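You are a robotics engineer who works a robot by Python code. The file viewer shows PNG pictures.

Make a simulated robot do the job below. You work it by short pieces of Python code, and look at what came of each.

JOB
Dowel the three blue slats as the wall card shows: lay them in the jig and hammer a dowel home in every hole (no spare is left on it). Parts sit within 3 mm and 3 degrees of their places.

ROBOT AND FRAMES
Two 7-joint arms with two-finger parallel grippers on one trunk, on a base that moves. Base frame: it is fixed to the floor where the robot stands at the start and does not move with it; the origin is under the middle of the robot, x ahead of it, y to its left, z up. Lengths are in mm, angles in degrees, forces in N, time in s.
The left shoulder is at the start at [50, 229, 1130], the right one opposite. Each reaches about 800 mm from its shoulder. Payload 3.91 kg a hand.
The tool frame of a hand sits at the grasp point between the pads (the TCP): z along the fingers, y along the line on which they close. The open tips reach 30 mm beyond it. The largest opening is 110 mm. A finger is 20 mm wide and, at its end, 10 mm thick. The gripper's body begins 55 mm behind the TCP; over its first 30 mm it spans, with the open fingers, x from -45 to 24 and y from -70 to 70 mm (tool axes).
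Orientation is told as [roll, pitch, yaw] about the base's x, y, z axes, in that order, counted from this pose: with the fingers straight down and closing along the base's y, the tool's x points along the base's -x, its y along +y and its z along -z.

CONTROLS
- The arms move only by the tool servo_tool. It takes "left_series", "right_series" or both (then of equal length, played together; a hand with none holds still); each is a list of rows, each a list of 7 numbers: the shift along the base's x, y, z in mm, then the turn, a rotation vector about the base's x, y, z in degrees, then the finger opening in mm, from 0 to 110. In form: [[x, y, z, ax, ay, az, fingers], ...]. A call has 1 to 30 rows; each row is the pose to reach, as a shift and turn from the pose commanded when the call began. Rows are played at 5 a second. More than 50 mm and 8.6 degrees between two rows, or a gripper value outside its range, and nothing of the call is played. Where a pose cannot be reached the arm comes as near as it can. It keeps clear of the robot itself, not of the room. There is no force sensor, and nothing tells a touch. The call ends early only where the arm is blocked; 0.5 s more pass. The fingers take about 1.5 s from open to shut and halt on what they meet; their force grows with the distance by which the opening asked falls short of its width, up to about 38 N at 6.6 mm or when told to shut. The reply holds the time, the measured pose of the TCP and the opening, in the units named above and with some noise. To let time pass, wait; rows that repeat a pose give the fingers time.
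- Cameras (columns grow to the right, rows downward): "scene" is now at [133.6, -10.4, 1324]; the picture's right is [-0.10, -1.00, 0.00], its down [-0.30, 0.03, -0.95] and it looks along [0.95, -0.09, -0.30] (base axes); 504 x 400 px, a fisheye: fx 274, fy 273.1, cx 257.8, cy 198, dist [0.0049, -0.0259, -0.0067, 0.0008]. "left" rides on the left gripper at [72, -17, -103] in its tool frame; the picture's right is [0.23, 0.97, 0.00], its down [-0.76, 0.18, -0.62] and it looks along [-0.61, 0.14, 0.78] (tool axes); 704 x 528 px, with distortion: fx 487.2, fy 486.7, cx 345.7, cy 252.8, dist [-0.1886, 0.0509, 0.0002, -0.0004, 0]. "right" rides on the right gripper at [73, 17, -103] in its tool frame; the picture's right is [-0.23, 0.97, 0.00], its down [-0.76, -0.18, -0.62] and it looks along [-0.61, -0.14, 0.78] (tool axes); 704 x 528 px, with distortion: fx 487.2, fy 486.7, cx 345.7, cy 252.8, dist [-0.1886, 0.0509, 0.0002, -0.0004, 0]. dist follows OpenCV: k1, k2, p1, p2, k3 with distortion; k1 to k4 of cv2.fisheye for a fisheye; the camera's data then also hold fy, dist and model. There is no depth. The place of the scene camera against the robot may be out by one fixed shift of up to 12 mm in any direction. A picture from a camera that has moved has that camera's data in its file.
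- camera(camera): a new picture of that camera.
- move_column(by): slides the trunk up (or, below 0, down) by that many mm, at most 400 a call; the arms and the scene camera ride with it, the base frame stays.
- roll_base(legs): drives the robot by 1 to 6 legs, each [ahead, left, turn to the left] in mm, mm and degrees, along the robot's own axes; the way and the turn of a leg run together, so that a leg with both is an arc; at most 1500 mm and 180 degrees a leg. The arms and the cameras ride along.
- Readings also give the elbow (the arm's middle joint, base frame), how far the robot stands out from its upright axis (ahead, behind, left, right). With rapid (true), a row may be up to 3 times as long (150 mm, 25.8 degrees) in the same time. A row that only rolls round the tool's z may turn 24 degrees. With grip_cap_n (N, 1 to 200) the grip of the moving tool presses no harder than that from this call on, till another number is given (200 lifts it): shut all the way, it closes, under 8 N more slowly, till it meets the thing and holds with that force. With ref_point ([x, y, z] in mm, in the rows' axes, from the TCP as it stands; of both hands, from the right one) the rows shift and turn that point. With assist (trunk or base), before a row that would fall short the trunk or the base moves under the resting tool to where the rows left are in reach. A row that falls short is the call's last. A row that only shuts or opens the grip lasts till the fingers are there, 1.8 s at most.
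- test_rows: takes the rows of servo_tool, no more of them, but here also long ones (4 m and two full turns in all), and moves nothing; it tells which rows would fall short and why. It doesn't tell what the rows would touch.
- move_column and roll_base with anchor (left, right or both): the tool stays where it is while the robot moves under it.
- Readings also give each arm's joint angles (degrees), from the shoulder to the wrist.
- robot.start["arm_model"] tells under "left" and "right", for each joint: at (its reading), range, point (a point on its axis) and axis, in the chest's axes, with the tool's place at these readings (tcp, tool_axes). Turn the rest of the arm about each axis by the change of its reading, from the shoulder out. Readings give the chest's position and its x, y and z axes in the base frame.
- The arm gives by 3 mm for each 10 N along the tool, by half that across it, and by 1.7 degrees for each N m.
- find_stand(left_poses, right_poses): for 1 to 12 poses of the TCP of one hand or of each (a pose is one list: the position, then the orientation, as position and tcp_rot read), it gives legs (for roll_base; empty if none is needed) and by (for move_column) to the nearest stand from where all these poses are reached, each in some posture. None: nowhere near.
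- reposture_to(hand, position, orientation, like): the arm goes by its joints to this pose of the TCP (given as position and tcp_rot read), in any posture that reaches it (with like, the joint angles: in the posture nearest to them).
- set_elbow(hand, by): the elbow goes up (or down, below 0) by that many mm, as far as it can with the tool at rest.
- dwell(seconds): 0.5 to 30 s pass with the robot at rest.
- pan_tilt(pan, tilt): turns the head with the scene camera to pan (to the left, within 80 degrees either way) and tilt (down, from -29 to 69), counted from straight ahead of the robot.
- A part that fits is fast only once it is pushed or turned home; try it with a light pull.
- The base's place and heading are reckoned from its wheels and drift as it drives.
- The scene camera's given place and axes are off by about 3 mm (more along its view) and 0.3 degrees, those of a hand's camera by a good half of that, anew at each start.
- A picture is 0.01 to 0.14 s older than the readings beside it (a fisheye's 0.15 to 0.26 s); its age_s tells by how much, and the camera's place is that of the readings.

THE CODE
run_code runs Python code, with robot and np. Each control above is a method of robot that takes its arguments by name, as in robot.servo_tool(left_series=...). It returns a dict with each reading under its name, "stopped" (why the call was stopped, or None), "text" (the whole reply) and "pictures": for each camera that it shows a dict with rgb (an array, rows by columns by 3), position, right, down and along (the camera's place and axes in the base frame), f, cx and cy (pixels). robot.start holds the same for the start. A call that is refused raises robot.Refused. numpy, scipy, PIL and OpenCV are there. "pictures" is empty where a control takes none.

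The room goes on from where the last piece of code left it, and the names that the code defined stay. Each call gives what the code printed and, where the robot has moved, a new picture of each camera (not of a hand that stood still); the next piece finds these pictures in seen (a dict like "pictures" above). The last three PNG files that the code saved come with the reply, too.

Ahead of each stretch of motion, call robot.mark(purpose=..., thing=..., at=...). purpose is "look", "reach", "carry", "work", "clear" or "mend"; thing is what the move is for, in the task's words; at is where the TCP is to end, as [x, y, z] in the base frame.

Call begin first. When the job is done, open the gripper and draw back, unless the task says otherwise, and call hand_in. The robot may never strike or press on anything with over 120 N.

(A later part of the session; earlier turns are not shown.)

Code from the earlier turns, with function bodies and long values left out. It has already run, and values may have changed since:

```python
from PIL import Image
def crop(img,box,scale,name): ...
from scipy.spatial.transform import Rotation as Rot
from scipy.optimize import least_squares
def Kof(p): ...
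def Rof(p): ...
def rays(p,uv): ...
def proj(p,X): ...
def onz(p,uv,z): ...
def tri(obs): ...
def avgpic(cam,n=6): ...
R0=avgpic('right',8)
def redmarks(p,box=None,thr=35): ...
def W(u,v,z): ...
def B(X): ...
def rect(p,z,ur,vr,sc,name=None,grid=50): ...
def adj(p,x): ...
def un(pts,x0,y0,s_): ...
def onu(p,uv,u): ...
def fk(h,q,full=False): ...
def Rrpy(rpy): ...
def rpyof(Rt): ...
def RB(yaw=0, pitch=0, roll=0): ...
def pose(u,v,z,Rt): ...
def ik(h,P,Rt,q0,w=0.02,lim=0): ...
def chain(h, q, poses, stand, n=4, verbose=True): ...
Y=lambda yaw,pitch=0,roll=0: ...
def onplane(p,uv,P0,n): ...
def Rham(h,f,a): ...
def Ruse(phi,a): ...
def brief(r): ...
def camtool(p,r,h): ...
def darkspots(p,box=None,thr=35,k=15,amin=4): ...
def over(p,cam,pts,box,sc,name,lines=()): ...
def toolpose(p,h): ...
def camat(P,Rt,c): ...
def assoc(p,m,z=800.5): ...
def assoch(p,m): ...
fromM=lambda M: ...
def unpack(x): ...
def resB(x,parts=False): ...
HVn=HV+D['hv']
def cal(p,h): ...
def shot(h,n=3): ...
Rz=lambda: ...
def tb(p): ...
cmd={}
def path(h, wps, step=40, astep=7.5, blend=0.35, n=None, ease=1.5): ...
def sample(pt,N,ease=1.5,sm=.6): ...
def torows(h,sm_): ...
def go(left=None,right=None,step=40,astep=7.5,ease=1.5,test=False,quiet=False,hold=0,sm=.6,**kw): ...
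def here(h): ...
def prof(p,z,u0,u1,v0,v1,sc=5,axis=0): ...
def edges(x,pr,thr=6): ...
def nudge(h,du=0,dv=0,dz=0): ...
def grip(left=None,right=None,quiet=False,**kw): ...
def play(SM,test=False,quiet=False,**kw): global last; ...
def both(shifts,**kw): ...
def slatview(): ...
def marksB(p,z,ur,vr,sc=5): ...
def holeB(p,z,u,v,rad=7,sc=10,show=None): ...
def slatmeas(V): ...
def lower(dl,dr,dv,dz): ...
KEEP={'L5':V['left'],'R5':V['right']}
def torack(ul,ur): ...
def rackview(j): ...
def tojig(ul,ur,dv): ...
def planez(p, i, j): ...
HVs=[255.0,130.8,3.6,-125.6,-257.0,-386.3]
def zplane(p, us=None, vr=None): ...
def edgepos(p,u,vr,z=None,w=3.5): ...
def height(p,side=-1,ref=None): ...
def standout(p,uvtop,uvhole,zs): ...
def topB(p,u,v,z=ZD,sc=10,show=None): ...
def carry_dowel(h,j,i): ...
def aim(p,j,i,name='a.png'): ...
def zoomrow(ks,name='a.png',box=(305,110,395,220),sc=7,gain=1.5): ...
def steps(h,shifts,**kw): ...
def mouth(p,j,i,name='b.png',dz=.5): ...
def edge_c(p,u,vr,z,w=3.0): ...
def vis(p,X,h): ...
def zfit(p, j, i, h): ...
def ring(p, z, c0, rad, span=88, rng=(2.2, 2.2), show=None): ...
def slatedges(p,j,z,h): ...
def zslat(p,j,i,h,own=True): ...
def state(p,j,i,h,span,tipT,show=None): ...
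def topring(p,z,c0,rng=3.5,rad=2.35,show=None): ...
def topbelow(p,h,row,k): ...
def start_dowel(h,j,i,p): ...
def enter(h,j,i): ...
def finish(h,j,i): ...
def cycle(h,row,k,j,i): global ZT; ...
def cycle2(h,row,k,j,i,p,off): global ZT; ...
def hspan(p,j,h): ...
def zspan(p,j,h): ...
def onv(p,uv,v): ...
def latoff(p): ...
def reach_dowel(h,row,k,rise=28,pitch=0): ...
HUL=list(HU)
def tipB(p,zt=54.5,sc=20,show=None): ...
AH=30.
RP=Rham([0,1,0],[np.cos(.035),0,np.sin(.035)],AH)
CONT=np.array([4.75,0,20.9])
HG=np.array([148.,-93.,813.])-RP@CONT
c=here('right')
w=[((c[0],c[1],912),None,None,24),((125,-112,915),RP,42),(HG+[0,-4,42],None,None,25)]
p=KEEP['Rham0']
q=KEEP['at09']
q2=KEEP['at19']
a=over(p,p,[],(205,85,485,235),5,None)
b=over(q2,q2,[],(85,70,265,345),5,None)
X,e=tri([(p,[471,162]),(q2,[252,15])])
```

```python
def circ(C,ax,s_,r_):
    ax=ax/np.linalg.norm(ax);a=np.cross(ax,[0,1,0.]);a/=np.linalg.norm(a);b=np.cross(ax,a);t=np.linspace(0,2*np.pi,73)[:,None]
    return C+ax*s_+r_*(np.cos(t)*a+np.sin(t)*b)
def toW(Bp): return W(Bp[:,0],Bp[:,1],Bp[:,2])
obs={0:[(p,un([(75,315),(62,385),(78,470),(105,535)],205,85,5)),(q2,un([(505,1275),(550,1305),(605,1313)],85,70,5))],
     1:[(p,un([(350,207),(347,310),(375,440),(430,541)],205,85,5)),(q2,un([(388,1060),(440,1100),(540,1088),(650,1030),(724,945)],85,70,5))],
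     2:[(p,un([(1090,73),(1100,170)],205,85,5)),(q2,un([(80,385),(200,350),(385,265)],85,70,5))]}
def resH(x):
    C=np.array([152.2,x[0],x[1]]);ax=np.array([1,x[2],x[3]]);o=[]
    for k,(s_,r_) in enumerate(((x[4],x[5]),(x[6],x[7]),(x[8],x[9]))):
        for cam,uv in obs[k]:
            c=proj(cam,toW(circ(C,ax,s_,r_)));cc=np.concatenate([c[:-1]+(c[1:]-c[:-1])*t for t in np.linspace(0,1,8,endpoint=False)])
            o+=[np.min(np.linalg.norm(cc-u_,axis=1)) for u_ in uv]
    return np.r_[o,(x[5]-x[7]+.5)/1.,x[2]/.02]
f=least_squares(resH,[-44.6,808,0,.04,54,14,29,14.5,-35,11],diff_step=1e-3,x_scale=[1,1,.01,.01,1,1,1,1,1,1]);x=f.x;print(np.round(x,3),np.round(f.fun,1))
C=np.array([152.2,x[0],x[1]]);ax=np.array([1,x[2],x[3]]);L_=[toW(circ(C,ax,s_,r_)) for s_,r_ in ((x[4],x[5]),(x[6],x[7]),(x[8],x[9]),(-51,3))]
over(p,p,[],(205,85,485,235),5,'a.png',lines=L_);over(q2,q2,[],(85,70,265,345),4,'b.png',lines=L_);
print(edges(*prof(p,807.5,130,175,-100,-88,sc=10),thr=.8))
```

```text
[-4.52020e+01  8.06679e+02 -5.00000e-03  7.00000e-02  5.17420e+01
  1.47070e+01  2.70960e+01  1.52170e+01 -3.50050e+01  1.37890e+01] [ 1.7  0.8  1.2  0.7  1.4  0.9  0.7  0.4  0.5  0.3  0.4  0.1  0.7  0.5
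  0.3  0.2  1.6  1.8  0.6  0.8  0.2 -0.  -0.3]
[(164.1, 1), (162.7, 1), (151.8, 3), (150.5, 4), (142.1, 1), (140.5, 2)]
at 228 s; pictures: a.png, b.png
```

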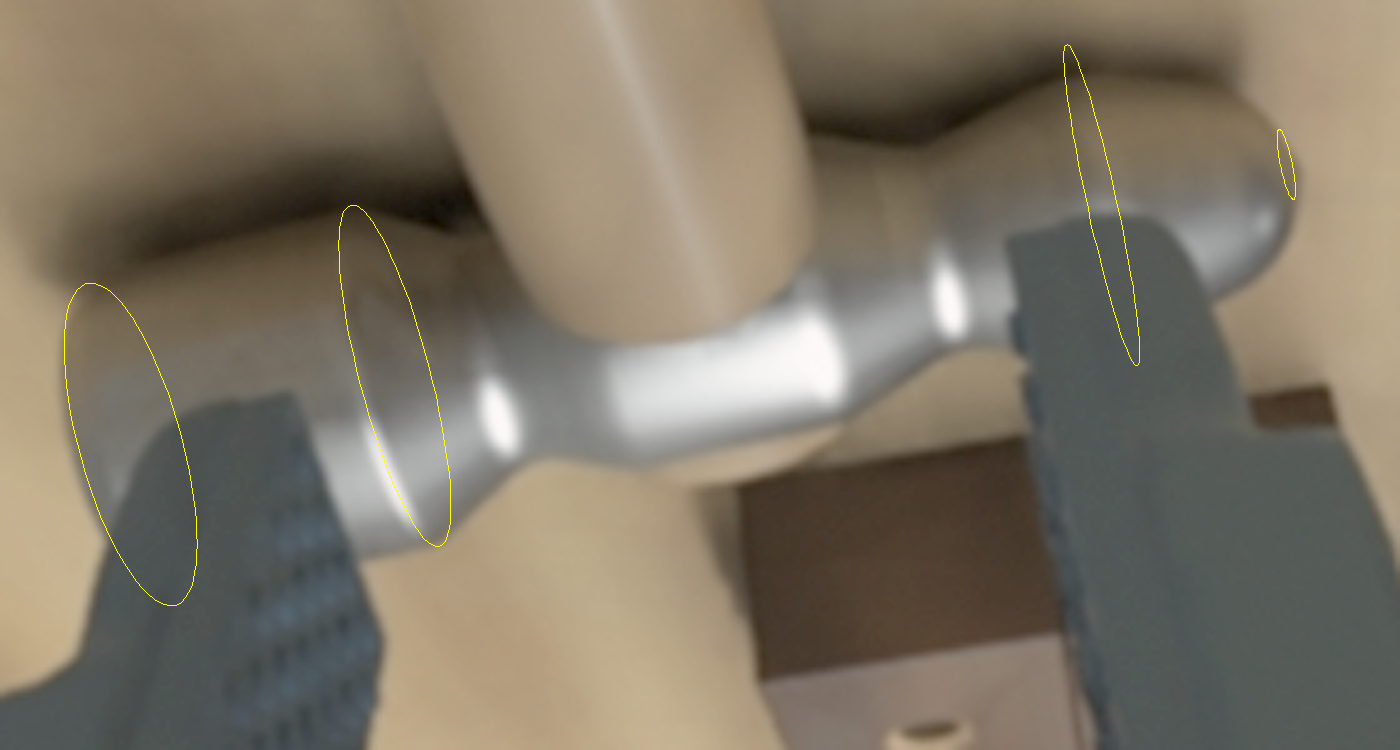

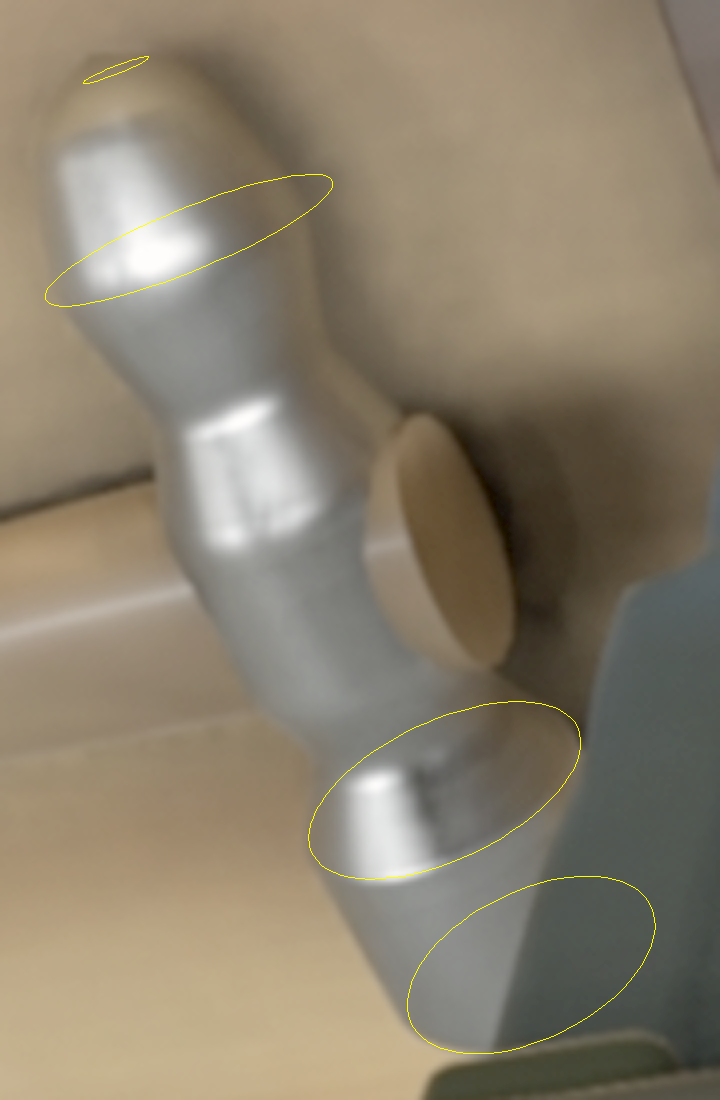

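```python
g=nudge('right',4.6,2.4,-45.8)
r=go(right=[(g+[0,0,22],None,36),(g,None,None,12)],step=18,sm=.3,quiet=True)
p=shot('right');print(tb(p));KEEP['Rham1']=p
print(edges(*prof(p,807,130,175,-108,-100,sc=10),thr=.8))
r=grip(right=0)
p=shot('right');print(tb(p));KEEP['Rham2']=p;HGcmd=here('right').copy()
Image.fromarray(np.hstack([over(KEEP[k],KEEP[k],[],(170,0,540,340),2,None) for k in ('Rham1','Rham2')])).save('a.png')
```

```text
(array([150.6, -98.7, 829.3]), array([ -2.15, -29.96,  90.91]))
[(174.6, 0), (166.9, 5), (165.6, 0), (164.5, 2), (163.7, 1), (159.5, 0), (152.3, 1), (152.0, 1), (150.4, 1), (149.4, 1), (148.2, 0), (141.0, 1), (140.4, 3), (136.4, 1), (135.5, 2), (134.2, 0), (132.9, 3)]
t 229.6 stopped None
  left [-50.9 369.3 955.3] [0.2 0.  0.2] w 18.3 q [126, 92, -122, 133, -88, 94, -139] elb [-292.  550. 1122.]
  right [151.8 -99.8 828.3] [ -2.3 -30.   90.7] w 23.8 q [73, 42, -90, 90, 98, -56, -49] elb [ -59. -405. 1055.]
  base [241.6, -28.1, -13.9] chest [237.0, -28.4, 1127.3]
(array([150.7, -98.8, 829.3]), array([ -2.16, -29.97,  90.9 ]))
at 230 s; pictures: scene, right, a.png
```

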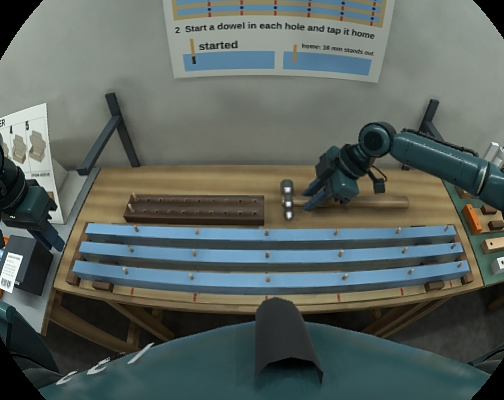

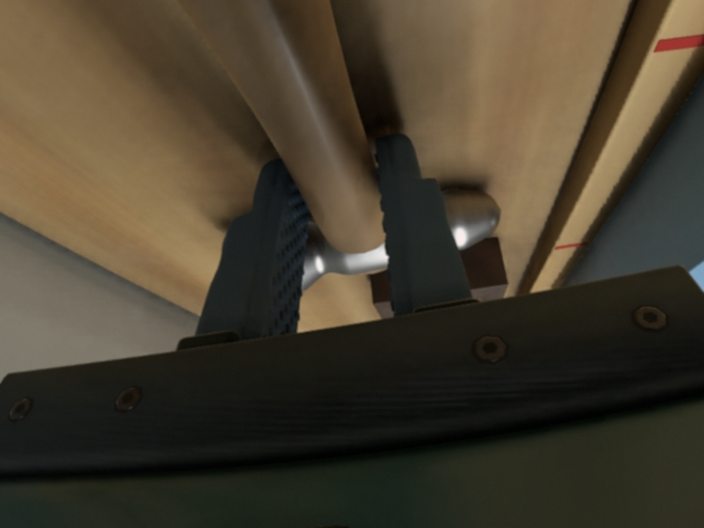

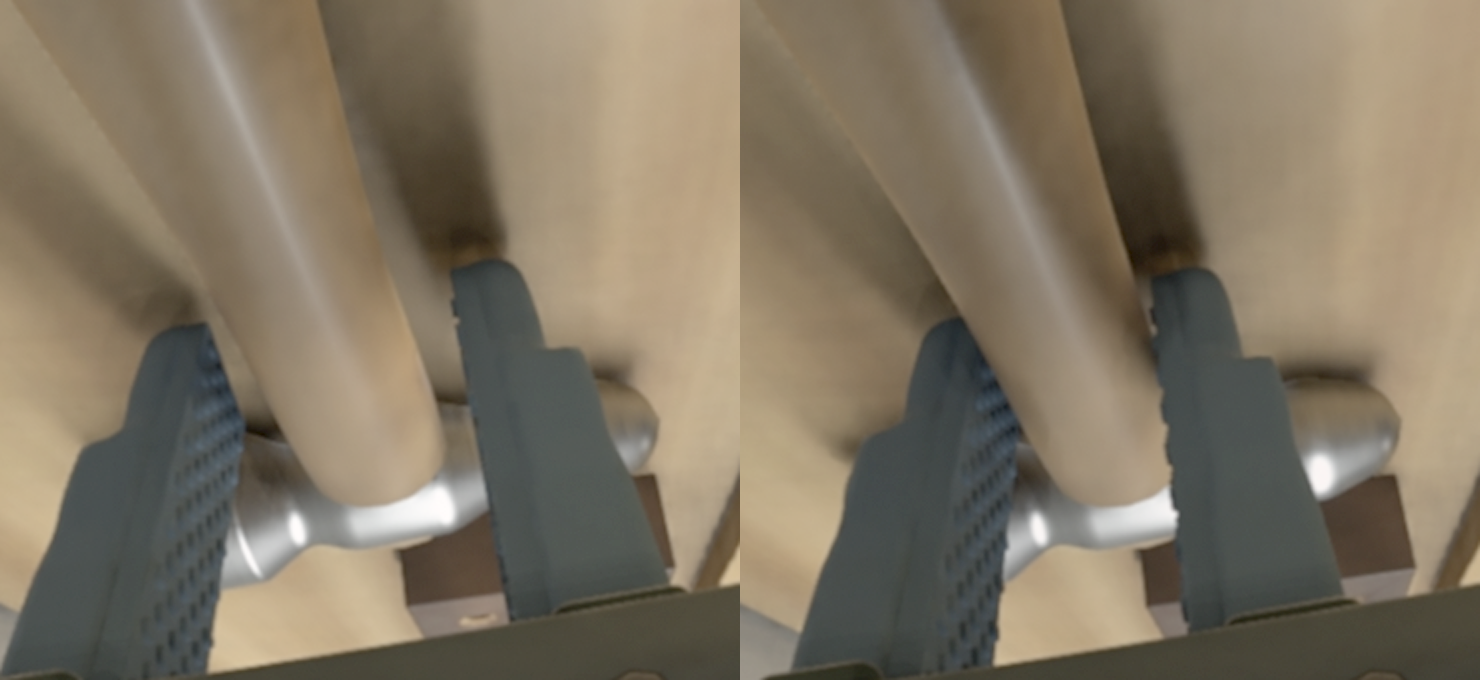

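```python
p=KEEP['Rham2'];RtB=Rz().T@p['Rt'];PB_=B(p['P'])
# the head against this picture: refit its place from the ball and shoulder outline
Cw=np.array([152.2,-45.2,806.7]);fw=np.array([1,-.005,.055]);fw/=np.linalg.norm(fw);hw=np.array([.005,1,0.003]);hw-=fw*(hw@fw);hw/=np.linalg.norm(hw)
HC=RtB.T@(Cw-PB_);HF=RtB.T@fw;HH=RtB.T@hw;print(HC,HF,HH)
def hamlines(P,Rt,HC_=None,HF_=None):
    C=P+Rt@(HC if HC_ is None else HC_);ax=Rt@(HF if HF_ is None else HF_);a=np.cross(ax,Rt@HH);a/=np.linalg.norm(a);b=np.cross(ax,a);t=np.linspace(0,2*np.pi,49)[:,None]
    return [C+ax*s_+r_*(np.cos(t)*a+np.sin(t)*b) for s_,r_ in ((52,14.7),(27.1,15.2),(-35,12),(-51,3))]
over(KEEP['Rham1'],KEEP['Rham1'],[],(230,150,520,320),5,'a.png',lines=hamlines(KEEP['Rham1']['P'],KEEP['Rham1']['Rt']));
```

```text
[-35.08967894  -0.59455131  46.43537347] [-0.00952733 -0.99974982 -0.02023661] [-0.86759084 -0.00179779  0.49727548]
at 230 s; pictures: a.png
```

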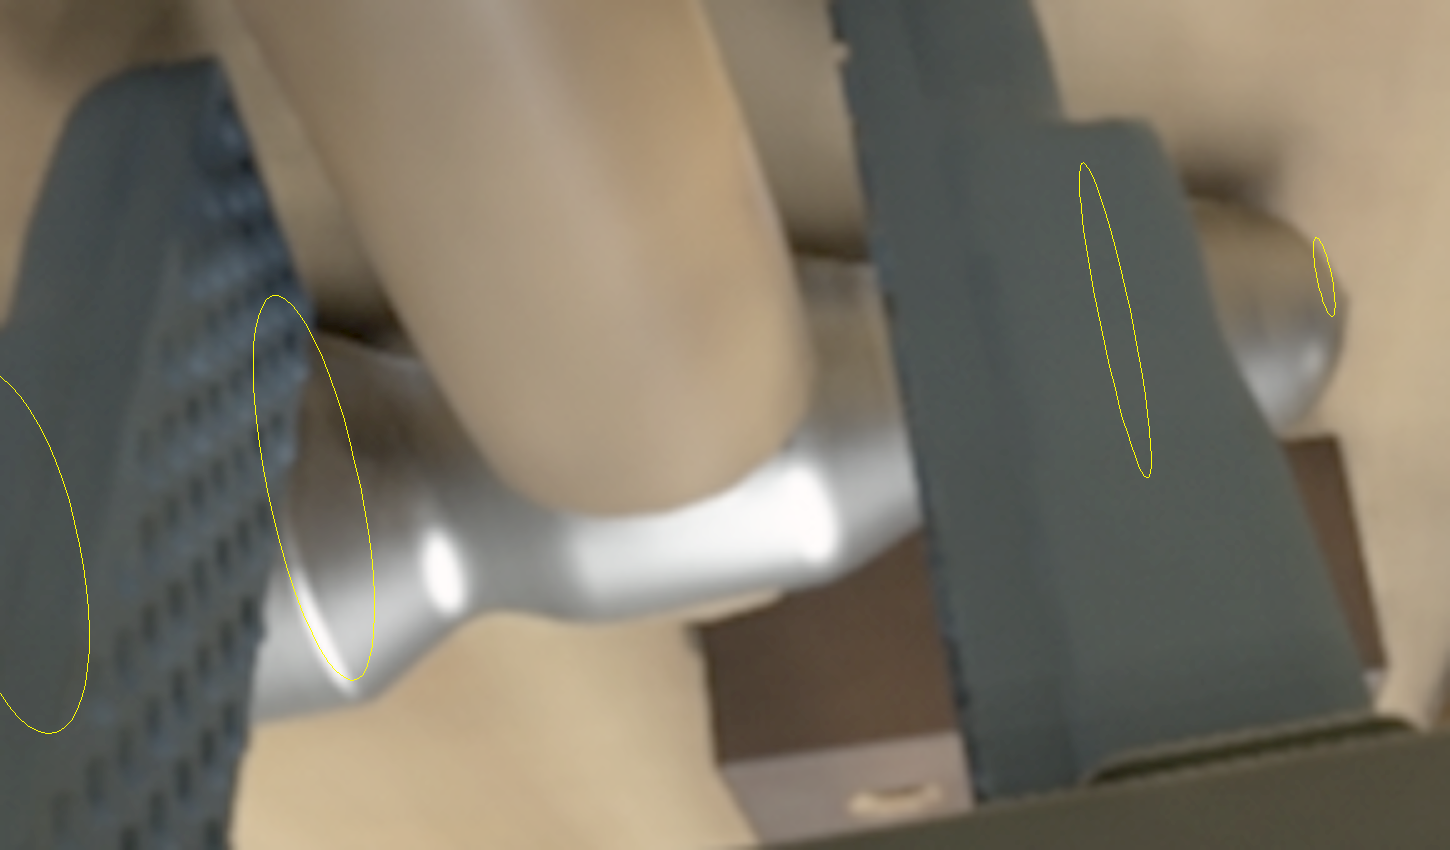

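```python
HC=np.array([-36.2,0,45.6]);HFACE=HC+52*HF
def Rh(phi,roll,tilt=0):
    # hammer's handle at yaw phi (toward the head), rolled from lying (0) to face down (90); tilt lifts the gripper's body
    h=np.array([np.cos(np.radians(phi)),np.sin(np.radians(phi)),0]);side=np.array([h[1],-h[0],0])
    f=np.cos(np.radians(roll))*side+np.sin(np.radians(roll))*np.array([0,0,-1.])
    Rm=np.c_[h,f,np.cross(h,f)]@np.c_[HH,HF,np.cross(HH,HF)].T
    return Rot.from_rotvec(Rm[:,0]*np.radians(tilt)).as_matrix()@Rm
print(Rh(-15,90,3)[:,2],Rh(-15,90,3)@HF)
robot.mark(purpose="carry",thing="the hammer, to the first dowel",at=[float(x) for x in W(*(np.array([-47,255,890.])-Rh(-15,90,3)@HFACE))])
c=here('right')
r=go(right=[(c+[0,0,25],None,None,14),(c+[0,0,115],None,None)],step=35)
p=shot('right');KEEP['Rham3']=p
Image.fromarray(np.hstack([over(KEEP[k],KEEP[k],[],(170,0,540,340),2,None,lines=hamlines(KEEP[k]['P'],KEEP[k]['Rt'])) for k in ('Rham2','Rham3')])).save('a.png')
st=np.array([-537,10,1128.])
poses=[]
for t in (.25,.5,.75,1):
    Rm=Rh(90-105*t,90*t,3*t);Cc=np.array([-40,-45,925.])*(1-t)+np.array([-47,200,975.])*t;P=Cc-Rm@HC;poses.append((*np.round(P),Rm));print('tail',np.round(Cc-293*Rm@HH))
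Rm=Rh(-15,90,3)
for u,v in ((-47,255),(43,255),(43,131),(-47,131),(-47,3),(43,-126),(-47,-126),(-47,-257),(-47,-386),(43,-386)): poses.append((*np.round(np.array([u,v,862.])-Rm@HFACE),Rm))
chain('right',np.array(r['right_joint angles']),[tuple(float(x) for x in q[:3])+(q[3],) for q in poses],st,n=4);
```

```text
[ 0.7042466   0.70922875 -0.03211398] [-0.03687687 -0.03713355 -0.99862966]
t 231.2 stopped None
  left [-50.6 369.3 955.2] [0.2 0.  0.2] w 18.3 q [126, 92, -122, 133, -88, 93, -139] elb [-291.  550. 1127.]
  right [ 151.4 -101.   941.9] [ -2.  -29.9  90.9] w 23.8 q [83, 44, -85, 95, 104, -66, -42] elb [ -59. -416. 1106.]
  base [241.6, -28.1, -13.9] chest [237.2, -29.2, 1132.5]
tail [-173. -246.  938.]
tail [-278.  -99.  953.]
tail [-333.   84.  968.]
tail [-330.  276.  983.]
right (-58.0, -36.0, 957.0) [ 85.  36. -86.  93. 112. -64.  -7.] err 0.0 elbow [-227. -387. 1104.]
right (-77.0, 33.0, 966.0) [ 82.  35. -88. 101. 110. -43.  29.] err 0.0 elbow [-224. -381. 1092.]
right (-94.0, 109.0, 972.0) [ 62.  28. -75. 111.  50. -31.  97.] err 0.0 elbow [-235. -345.  998.]
right (-105.0, 193.0, 977.0) [ 23.  -4. -57. 106. -15. -37. 120.] err 0.0 elbow [-358. -183.  848.]
right (-103.0, 250.0, 916.0) [ 17. -13. -56.  88. -27. -24. 123.] err 0.0 elbow [-391. -131.  846.]
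right (-13.0, 250.0, 916.0) [ 31. -15. -51.  71. -20. -16. 125.] err 0.0 elbow [-324. -124.  881.]
right (-13.0, 126.0, 916.0) [ 31.   9. -55.  93.  -7. -19. 127.] err 0.0 elbow [-318. -250.  869.]
right (-103.0, 126.0, 916.0) [ 18.  10. -55. 109. -16. -27. 125.] err 0.0 elbow [-383. -257.  838.]
right (-103.0, -2.0, 916.0) [ 15.  34. -48. 121.  -7. -18. 130.] err 0.0 elbow [-407. -380.  874.]
right (-13.0, -131.0, 916.0) [ 29.  52. -51. 106.   5.   4. 139.] err 0.0 elbow [-378. -454.  957.]
right (-103.0, -131.0, 916.0) [  4.  56. -34. 123.   2.  -0. 135.] err 0.0 elbow [-458. -468.  945.]
right (-103.0, -262.0, 916.0) [-16.  71. -13. 113.  10.  24. 138.] err 0.0 elbow [-496. -511. 1022.]
right (-103.0, -391.0, 916.0) [-31.  80.   1.  94.  15.  48. 142.] err 0.0 elbow [-498. -524. 1071.]
right (-13.0, -391.0, 916.0) [ 15.  66. -26.  77. -11.  48. 163.] err 0.0 elbow [-435. -498. 1002.]
at 231 s; pictures: scene, right, a.png
```

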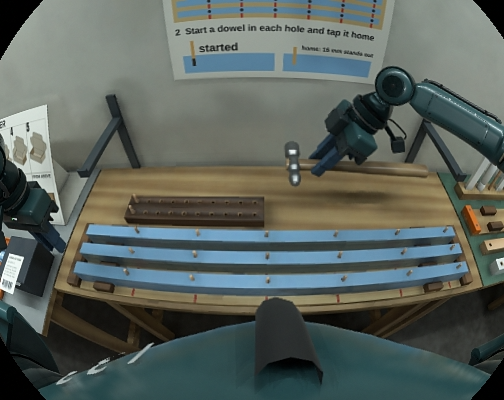

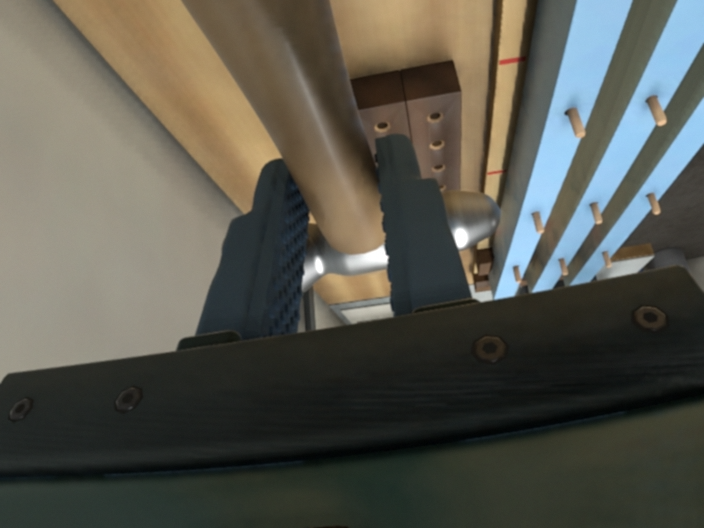

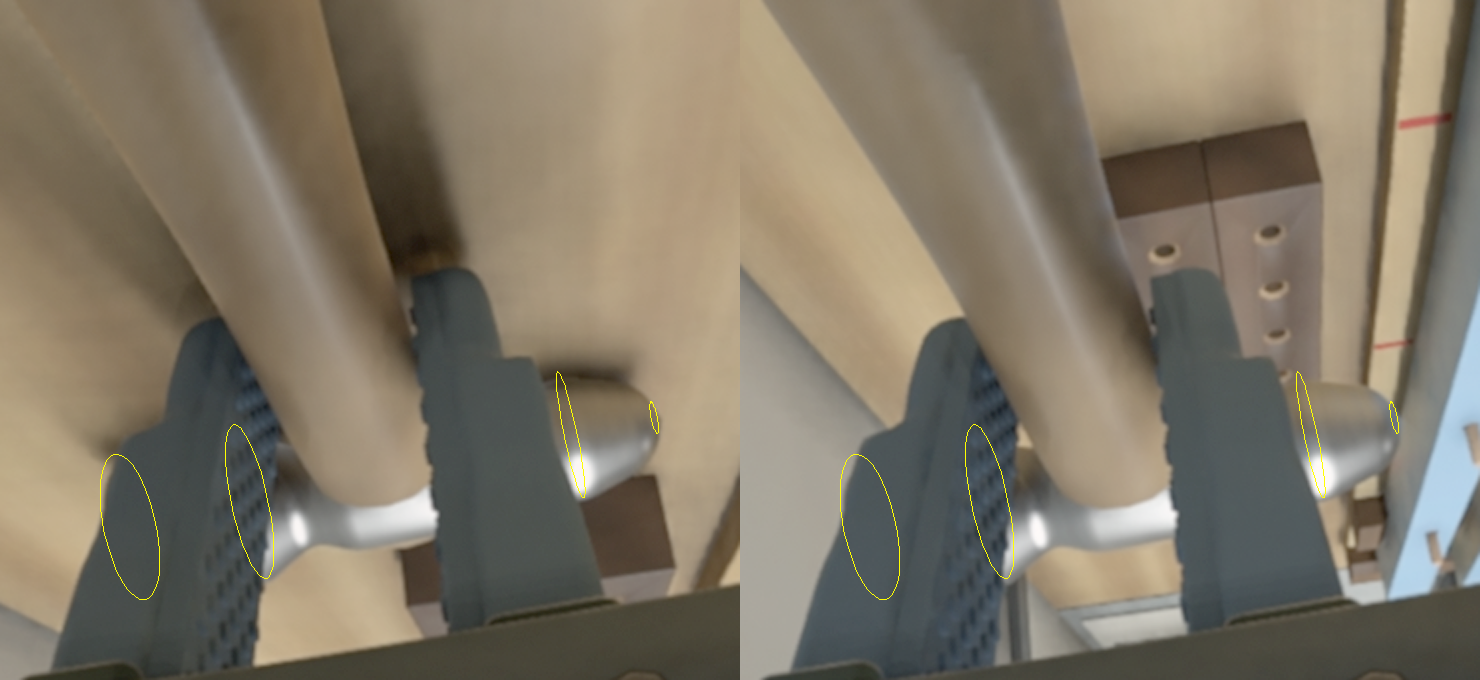

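```python
before=dict(last)
r=robot.roll_base(legs=[[-190,0,0]],anchor='left');print(r['text']);brief(r);last=r
S5=shot('scene',6);L5=shot('left');R5=shot('right');print(tb(L5),tb(R5))
HUm=[-47.8,-3.0,42.0]
def sceneoff(S,show='a.png'):
    mm=redmarks(S,None,18);b=B(onz(S,mm,806.5));k=(abs(b[:,0]+69)<10);b=b[k]
    b=b[np.array([np.min(abs(HVn-x[1]))<12 for x in b])];print(np.round(b[np.argsort(-b[:,1])][:,:2],1).tolist())
sceneoff(KEEP['S4']);sceneoff(S5)
for j in range(3): print(ring(L5,846,(HUL[j]-.5,HVs[0]),3.25,rng=(6,6)))
crop(S5['rgb'],(60,120,470,290),3.8,'a.png')
```

```text
time_s: 235.6
left_position: [614.3, 247.1, 955.8]
left_tcp_rot: [0.1, 0.0, -14.2]
left_width: 18.3
left_joint angles: [114.1, 57.3, -120.8, 90.3, -77.2, 80.0, -152.1]
left_elbow: [381.8, 432.1, 1191.5]
right_position: [509.3, -213.1, 943.0]
right_tcp_rot: [-2.1, -29.9, 76.3]
right_width: 23.8
right_joint angles: [83.7, 44.0, -85.1, 95.0, 103.8, -66.8, -42.4]
right_elbow: [230.6, -466.8, 1105.6]
trunk travel left (down, up): [-348.0, 155.0]
robot x, y, heading: [53.4, 18.9, -13.5]
stands out: [552.0, 295.0, 550.0, 494.0]
chest position: [53.3, 16.5, 1128.7]
chest axes: [[0.9715, -0.2371, -0.0002], [0.2371, 0.9715, 0.0001], [0.0002, -0.0001, 1.0]]
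head pan, tilt: [-0.1, 49.9]
t 235.6 stopped None
  left [-50.9 371.3 955.8] [0.1 0.  0.4] w 18.3 q [114, 57, -121, 90, -77, 80, -152] elb [-323.  492. 1192.]
  right [ -36.5 -100.6  943. ] [ -2.1 -29.9  90.9] w 23.8 q [84, 44, -85, 95, 104, -67, -42] elb [-242. -416. 1106.]
  base [53.4, 18.9, -13.5] chest [53.3, 16.5, 1128.7]
(array([-49.1, 372.6, 955.3]), array([ 0.04, -0.06,  0.19])) (array([ -37.7, -101.1,  944.2]), array([ -1.98, -29.86,  91.03]))
[[-69.6, 254.9], [-69.9, 130.8], [-65.3, 4.2], [-69.8, -125.6], [-69.3, -256.8], [-69.7, -386.1]]
[[-70.6, 256.8], [-70.2, 132.4], [-70.2, 5.3], [-69.4, -124.3], [-69.0, -255.4], [-68.0, -384.8]]
(array([-48.25, 255.8 ]), np.float64(6.509940145550704))
(array([ -3.05, 256.45]), np.float64(5.329158304962894))
(array([ 42.75, 257.15]), np.float64(6.191041445123733))
at 236 s; pictures: scene, right, a.png
```

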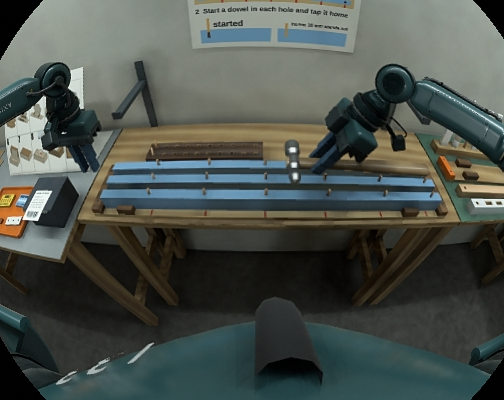

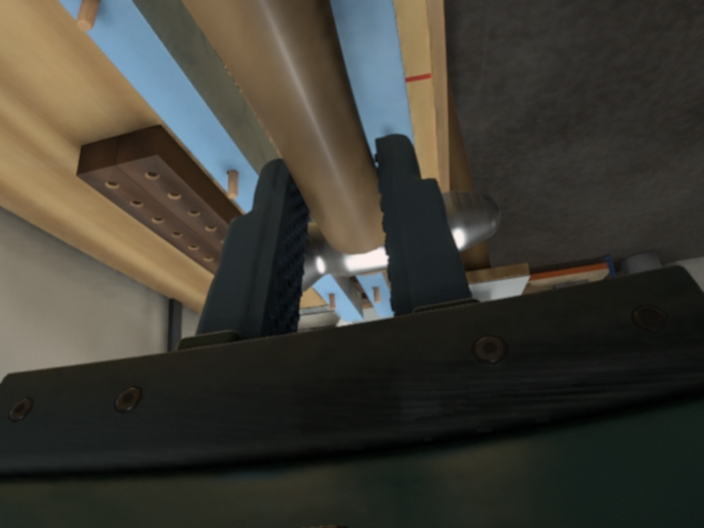

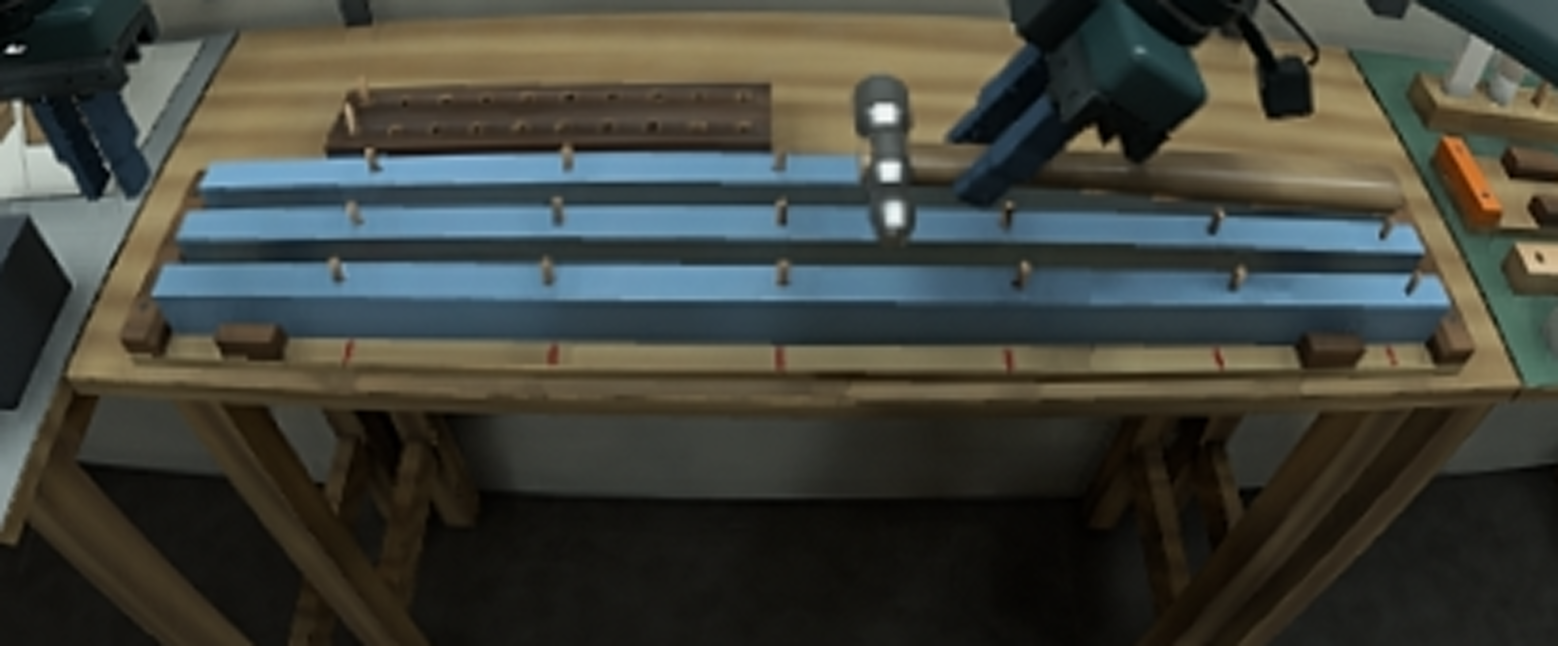

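```python
for h,p in (('left',L5),('right',R5)):
    dP=np.array(last[h+'_position'])-np.array(before[h+'_position']);dR=Rot.from_euler('z',last[h+'_tcp_rot'][2]-before[h+'_tcp_rot'][2],degrees=True).as_matrix()
    cmd[h][0]=cmd[h][0]+dP*[1,1,0];cmd[h][1]=dR@cmd[h][1];print(h,here(h),tb(p))
P,Rt=R5['P'],R5['Rt']
L_=[[P+Rt@np.array(q,float) for q in [(24,y,-55),(-23,y,-55),(-23,y,-100),(24,y,-100),(24,y,-55)]] for y in (-56,56)]+[[P+Rt@np.array(q,float) for q in [(12,70,-55),(-12,70,-55),(-12,70,-70),(12,70,-70),(12,70,-55)]]]
a=over(S5,S5,[],(300,80,410,185),8,None,lines=L_);b=over(S5,S5,[],(300,80,410,185),8,None)
Image.fromarray(np.hstack([a,b])).save('a.png')
P,Rt=L5['P'],L5['Rt']
L_=[[P+Rt@np.array(q,float) for q in [(24,y,-55),(-23,y,-55),(-23,y,-100),(24,y,-100),(24,y,-55)]] for y in (-56,56)]
a=over(S5,S5,[],(25,80,125,180),8,None,lines=L_);b=over(S5,S5,[],(25,80,125,180),8,None)
Image.fromarray(np.hstack([a,b])).save('b.png')
```

```text
left [-50.31047224 371.9858517  955.        ] (array([-49.1, 372.6, 955.3]), array([ 0.04, -0.06,  0.19]))
right [ -36.09489142 -100.4942917   944.66239132] (array([ -37.7, -101.1,  944.2]), array([ -1.98, -29.86,  91.03]))
at 236 s; pictures: a.png, b.png
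```

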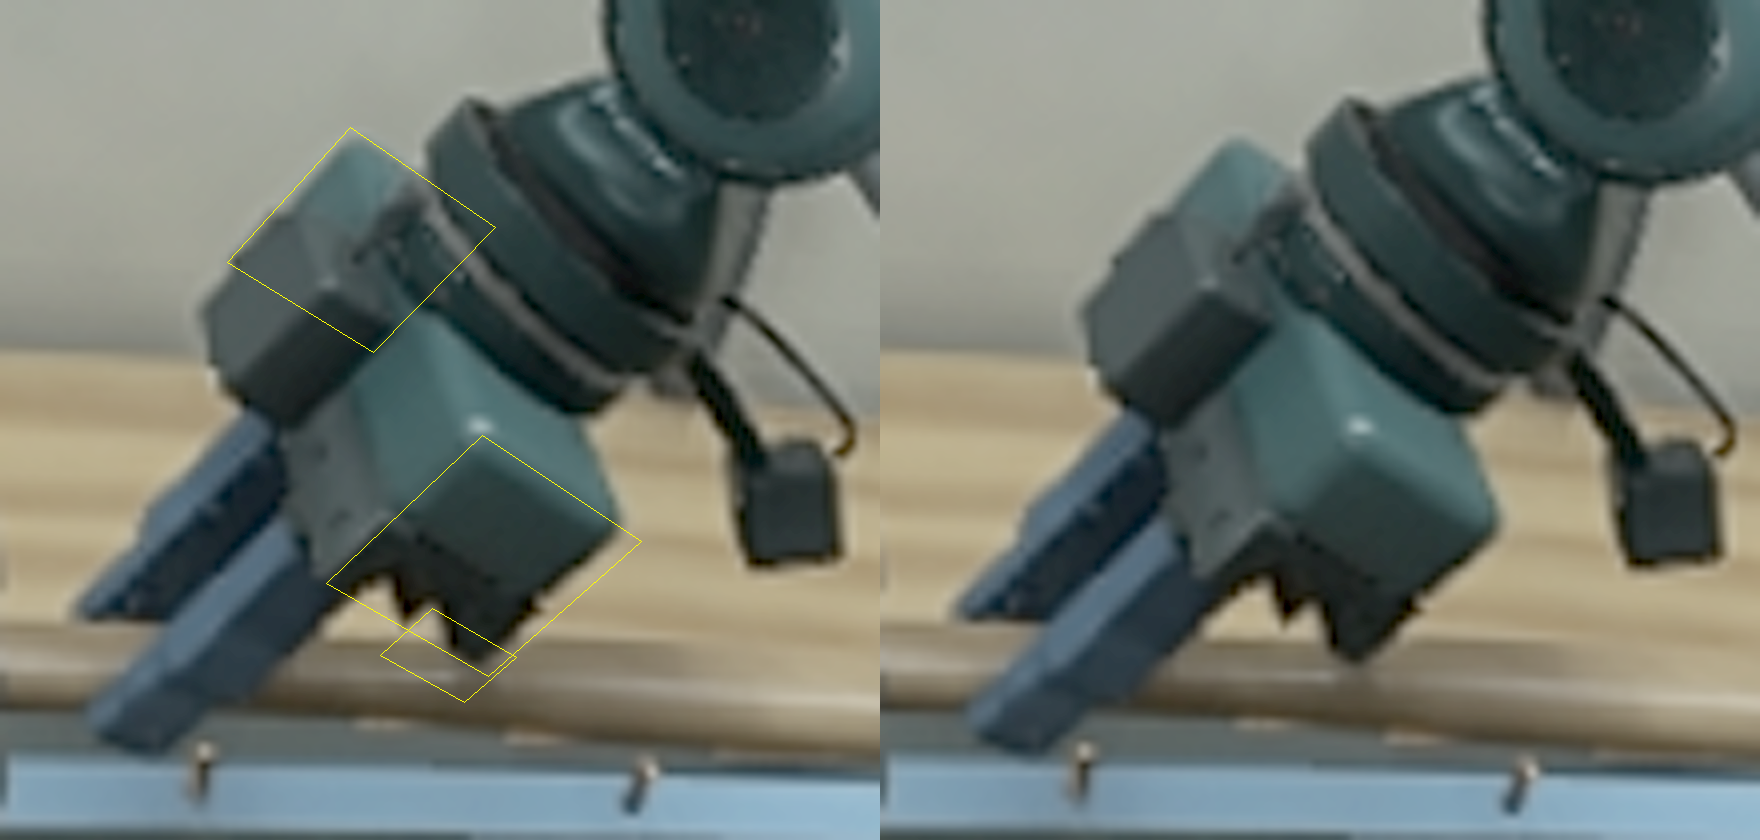

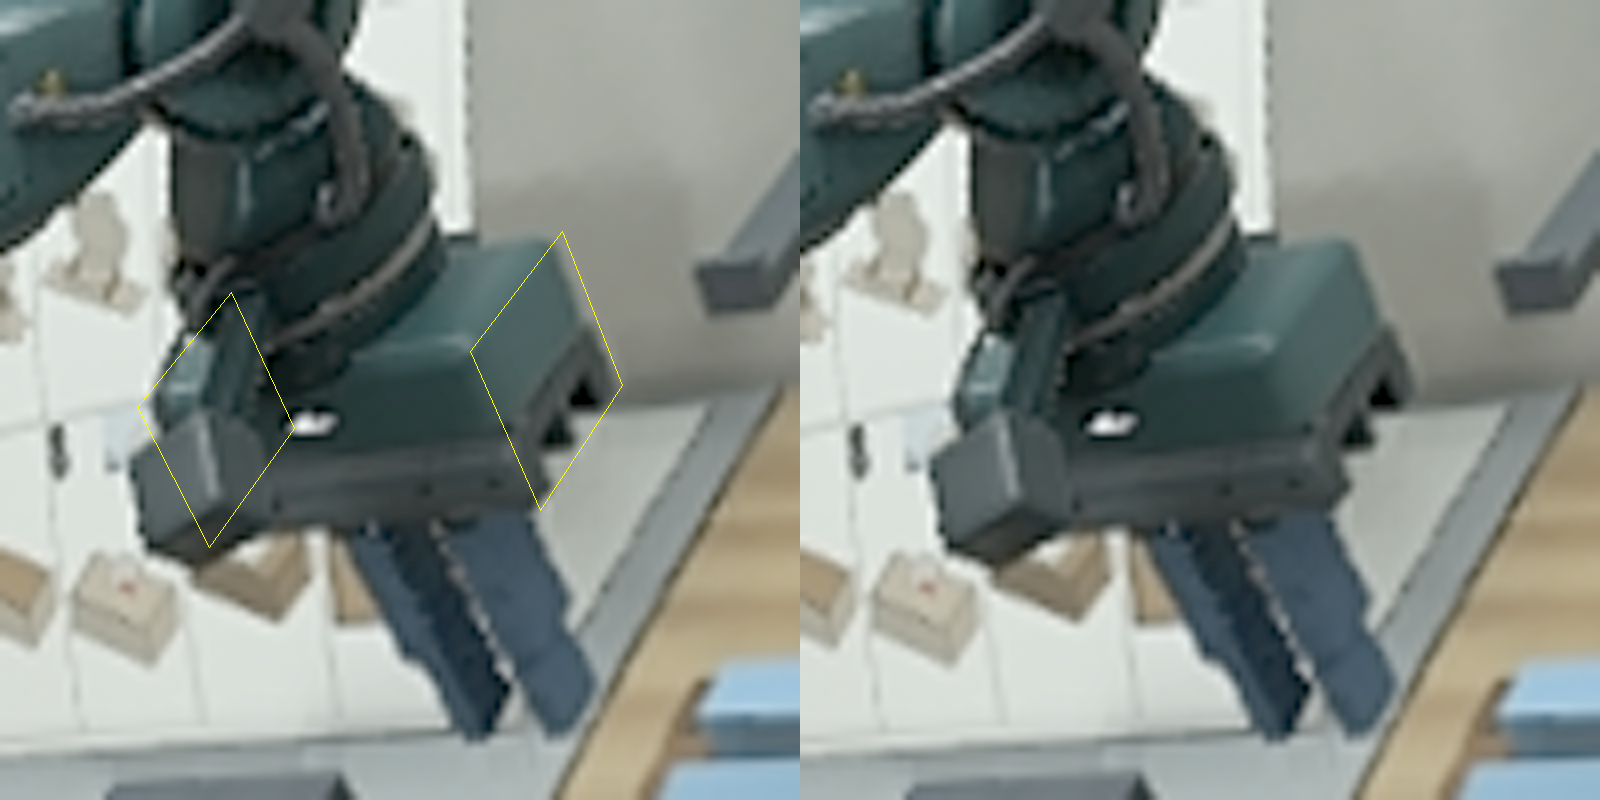

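```python
def dpos(j,i):  # dowel tops in the present bench coordinates
    v=HVs[i]+[0,.4,1.3][j]+1.2;return np.array([HUm[j]+(-.6)*(1 if i<3 else -1)*abs(v)/300,v,862.5])
RU=Rh(-15,90,3)
C0=here('right')+Rz().T@cmd['right'][1]@HC;C1=dpos(0,0)+[0,-25,52+60]
w=[]
for t in (.25,.5,.75,1):
    Rm=Rh(90-105*t,90*t,3*t);Cc=C0*(1-t)+C1*t+[0,0,25*np.sin(np.pi*t)];w.append((Cc-Rm@HC,Rm,None))
w.append((dpos(0,0)+[0,0,35]-RU@HFACE,RU,None,20))
go(right=w,astep=7,test=True)
```

```text
23 every row is in reach
at 236 s; pictures: scene
```

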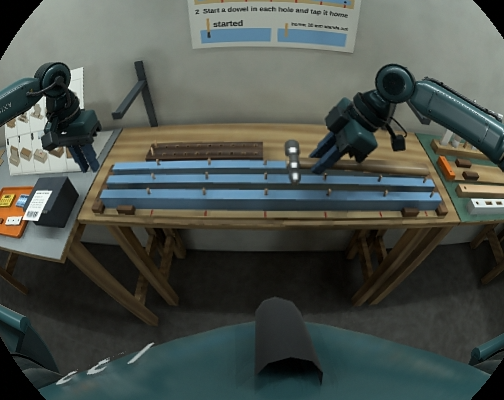

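```python
r=go(right=w,astep=7)
R6=shot('right');L6=shot('left');S6=shot('scene',5);print(tb(R6),B(R6['P']+R6['Rt']@HFACE),Rz().T@R6['Rt']@HF)
Ls=hamlines(R6['P'],R6['Rt'])
dl=[np.array([W(*dpos(j,0)),W(*(dpos(j,0)-[0,0,16]))]) for j in range(3)]
over(R6,R6,[],(0,0,704,400),2,'a.png',lines=Ls+dl);over(L6,L6,[],(0,0,352,300),4,'b.png',lines=Ls+dl);over(S6,S6,[],(90,120,250,250),8,'c.png',lines=Ls+dl);
```

```text
t 240.8 stopped None
  left [-50.9 371.4 955.6] [0.1 0.  0.4] w 18.3 q [114, 57, -121, 90, -77, 80, -152] elb [-323.  492. 1192.]
  right [-104.1  250.3  947.1] [ 88.4   0.8 -44.4] w 24.0 q [27, -9, -64, 92, -29, -34, 137] elb [-339. -153.  862.]
  base [53.3, 18.9, -13.5] chest [53.4, 16.6, 1128.5]
(array([-105.6,  251.2,  948. ]), array([ 88.33,   0.63, -44.33])) [-49.69662991 256.686887   894.34231422] [-0.03555973 -0.03432229 -0.998778  ]
at 241 s; pictures: scene, right, a.png, b.png, c.png
```

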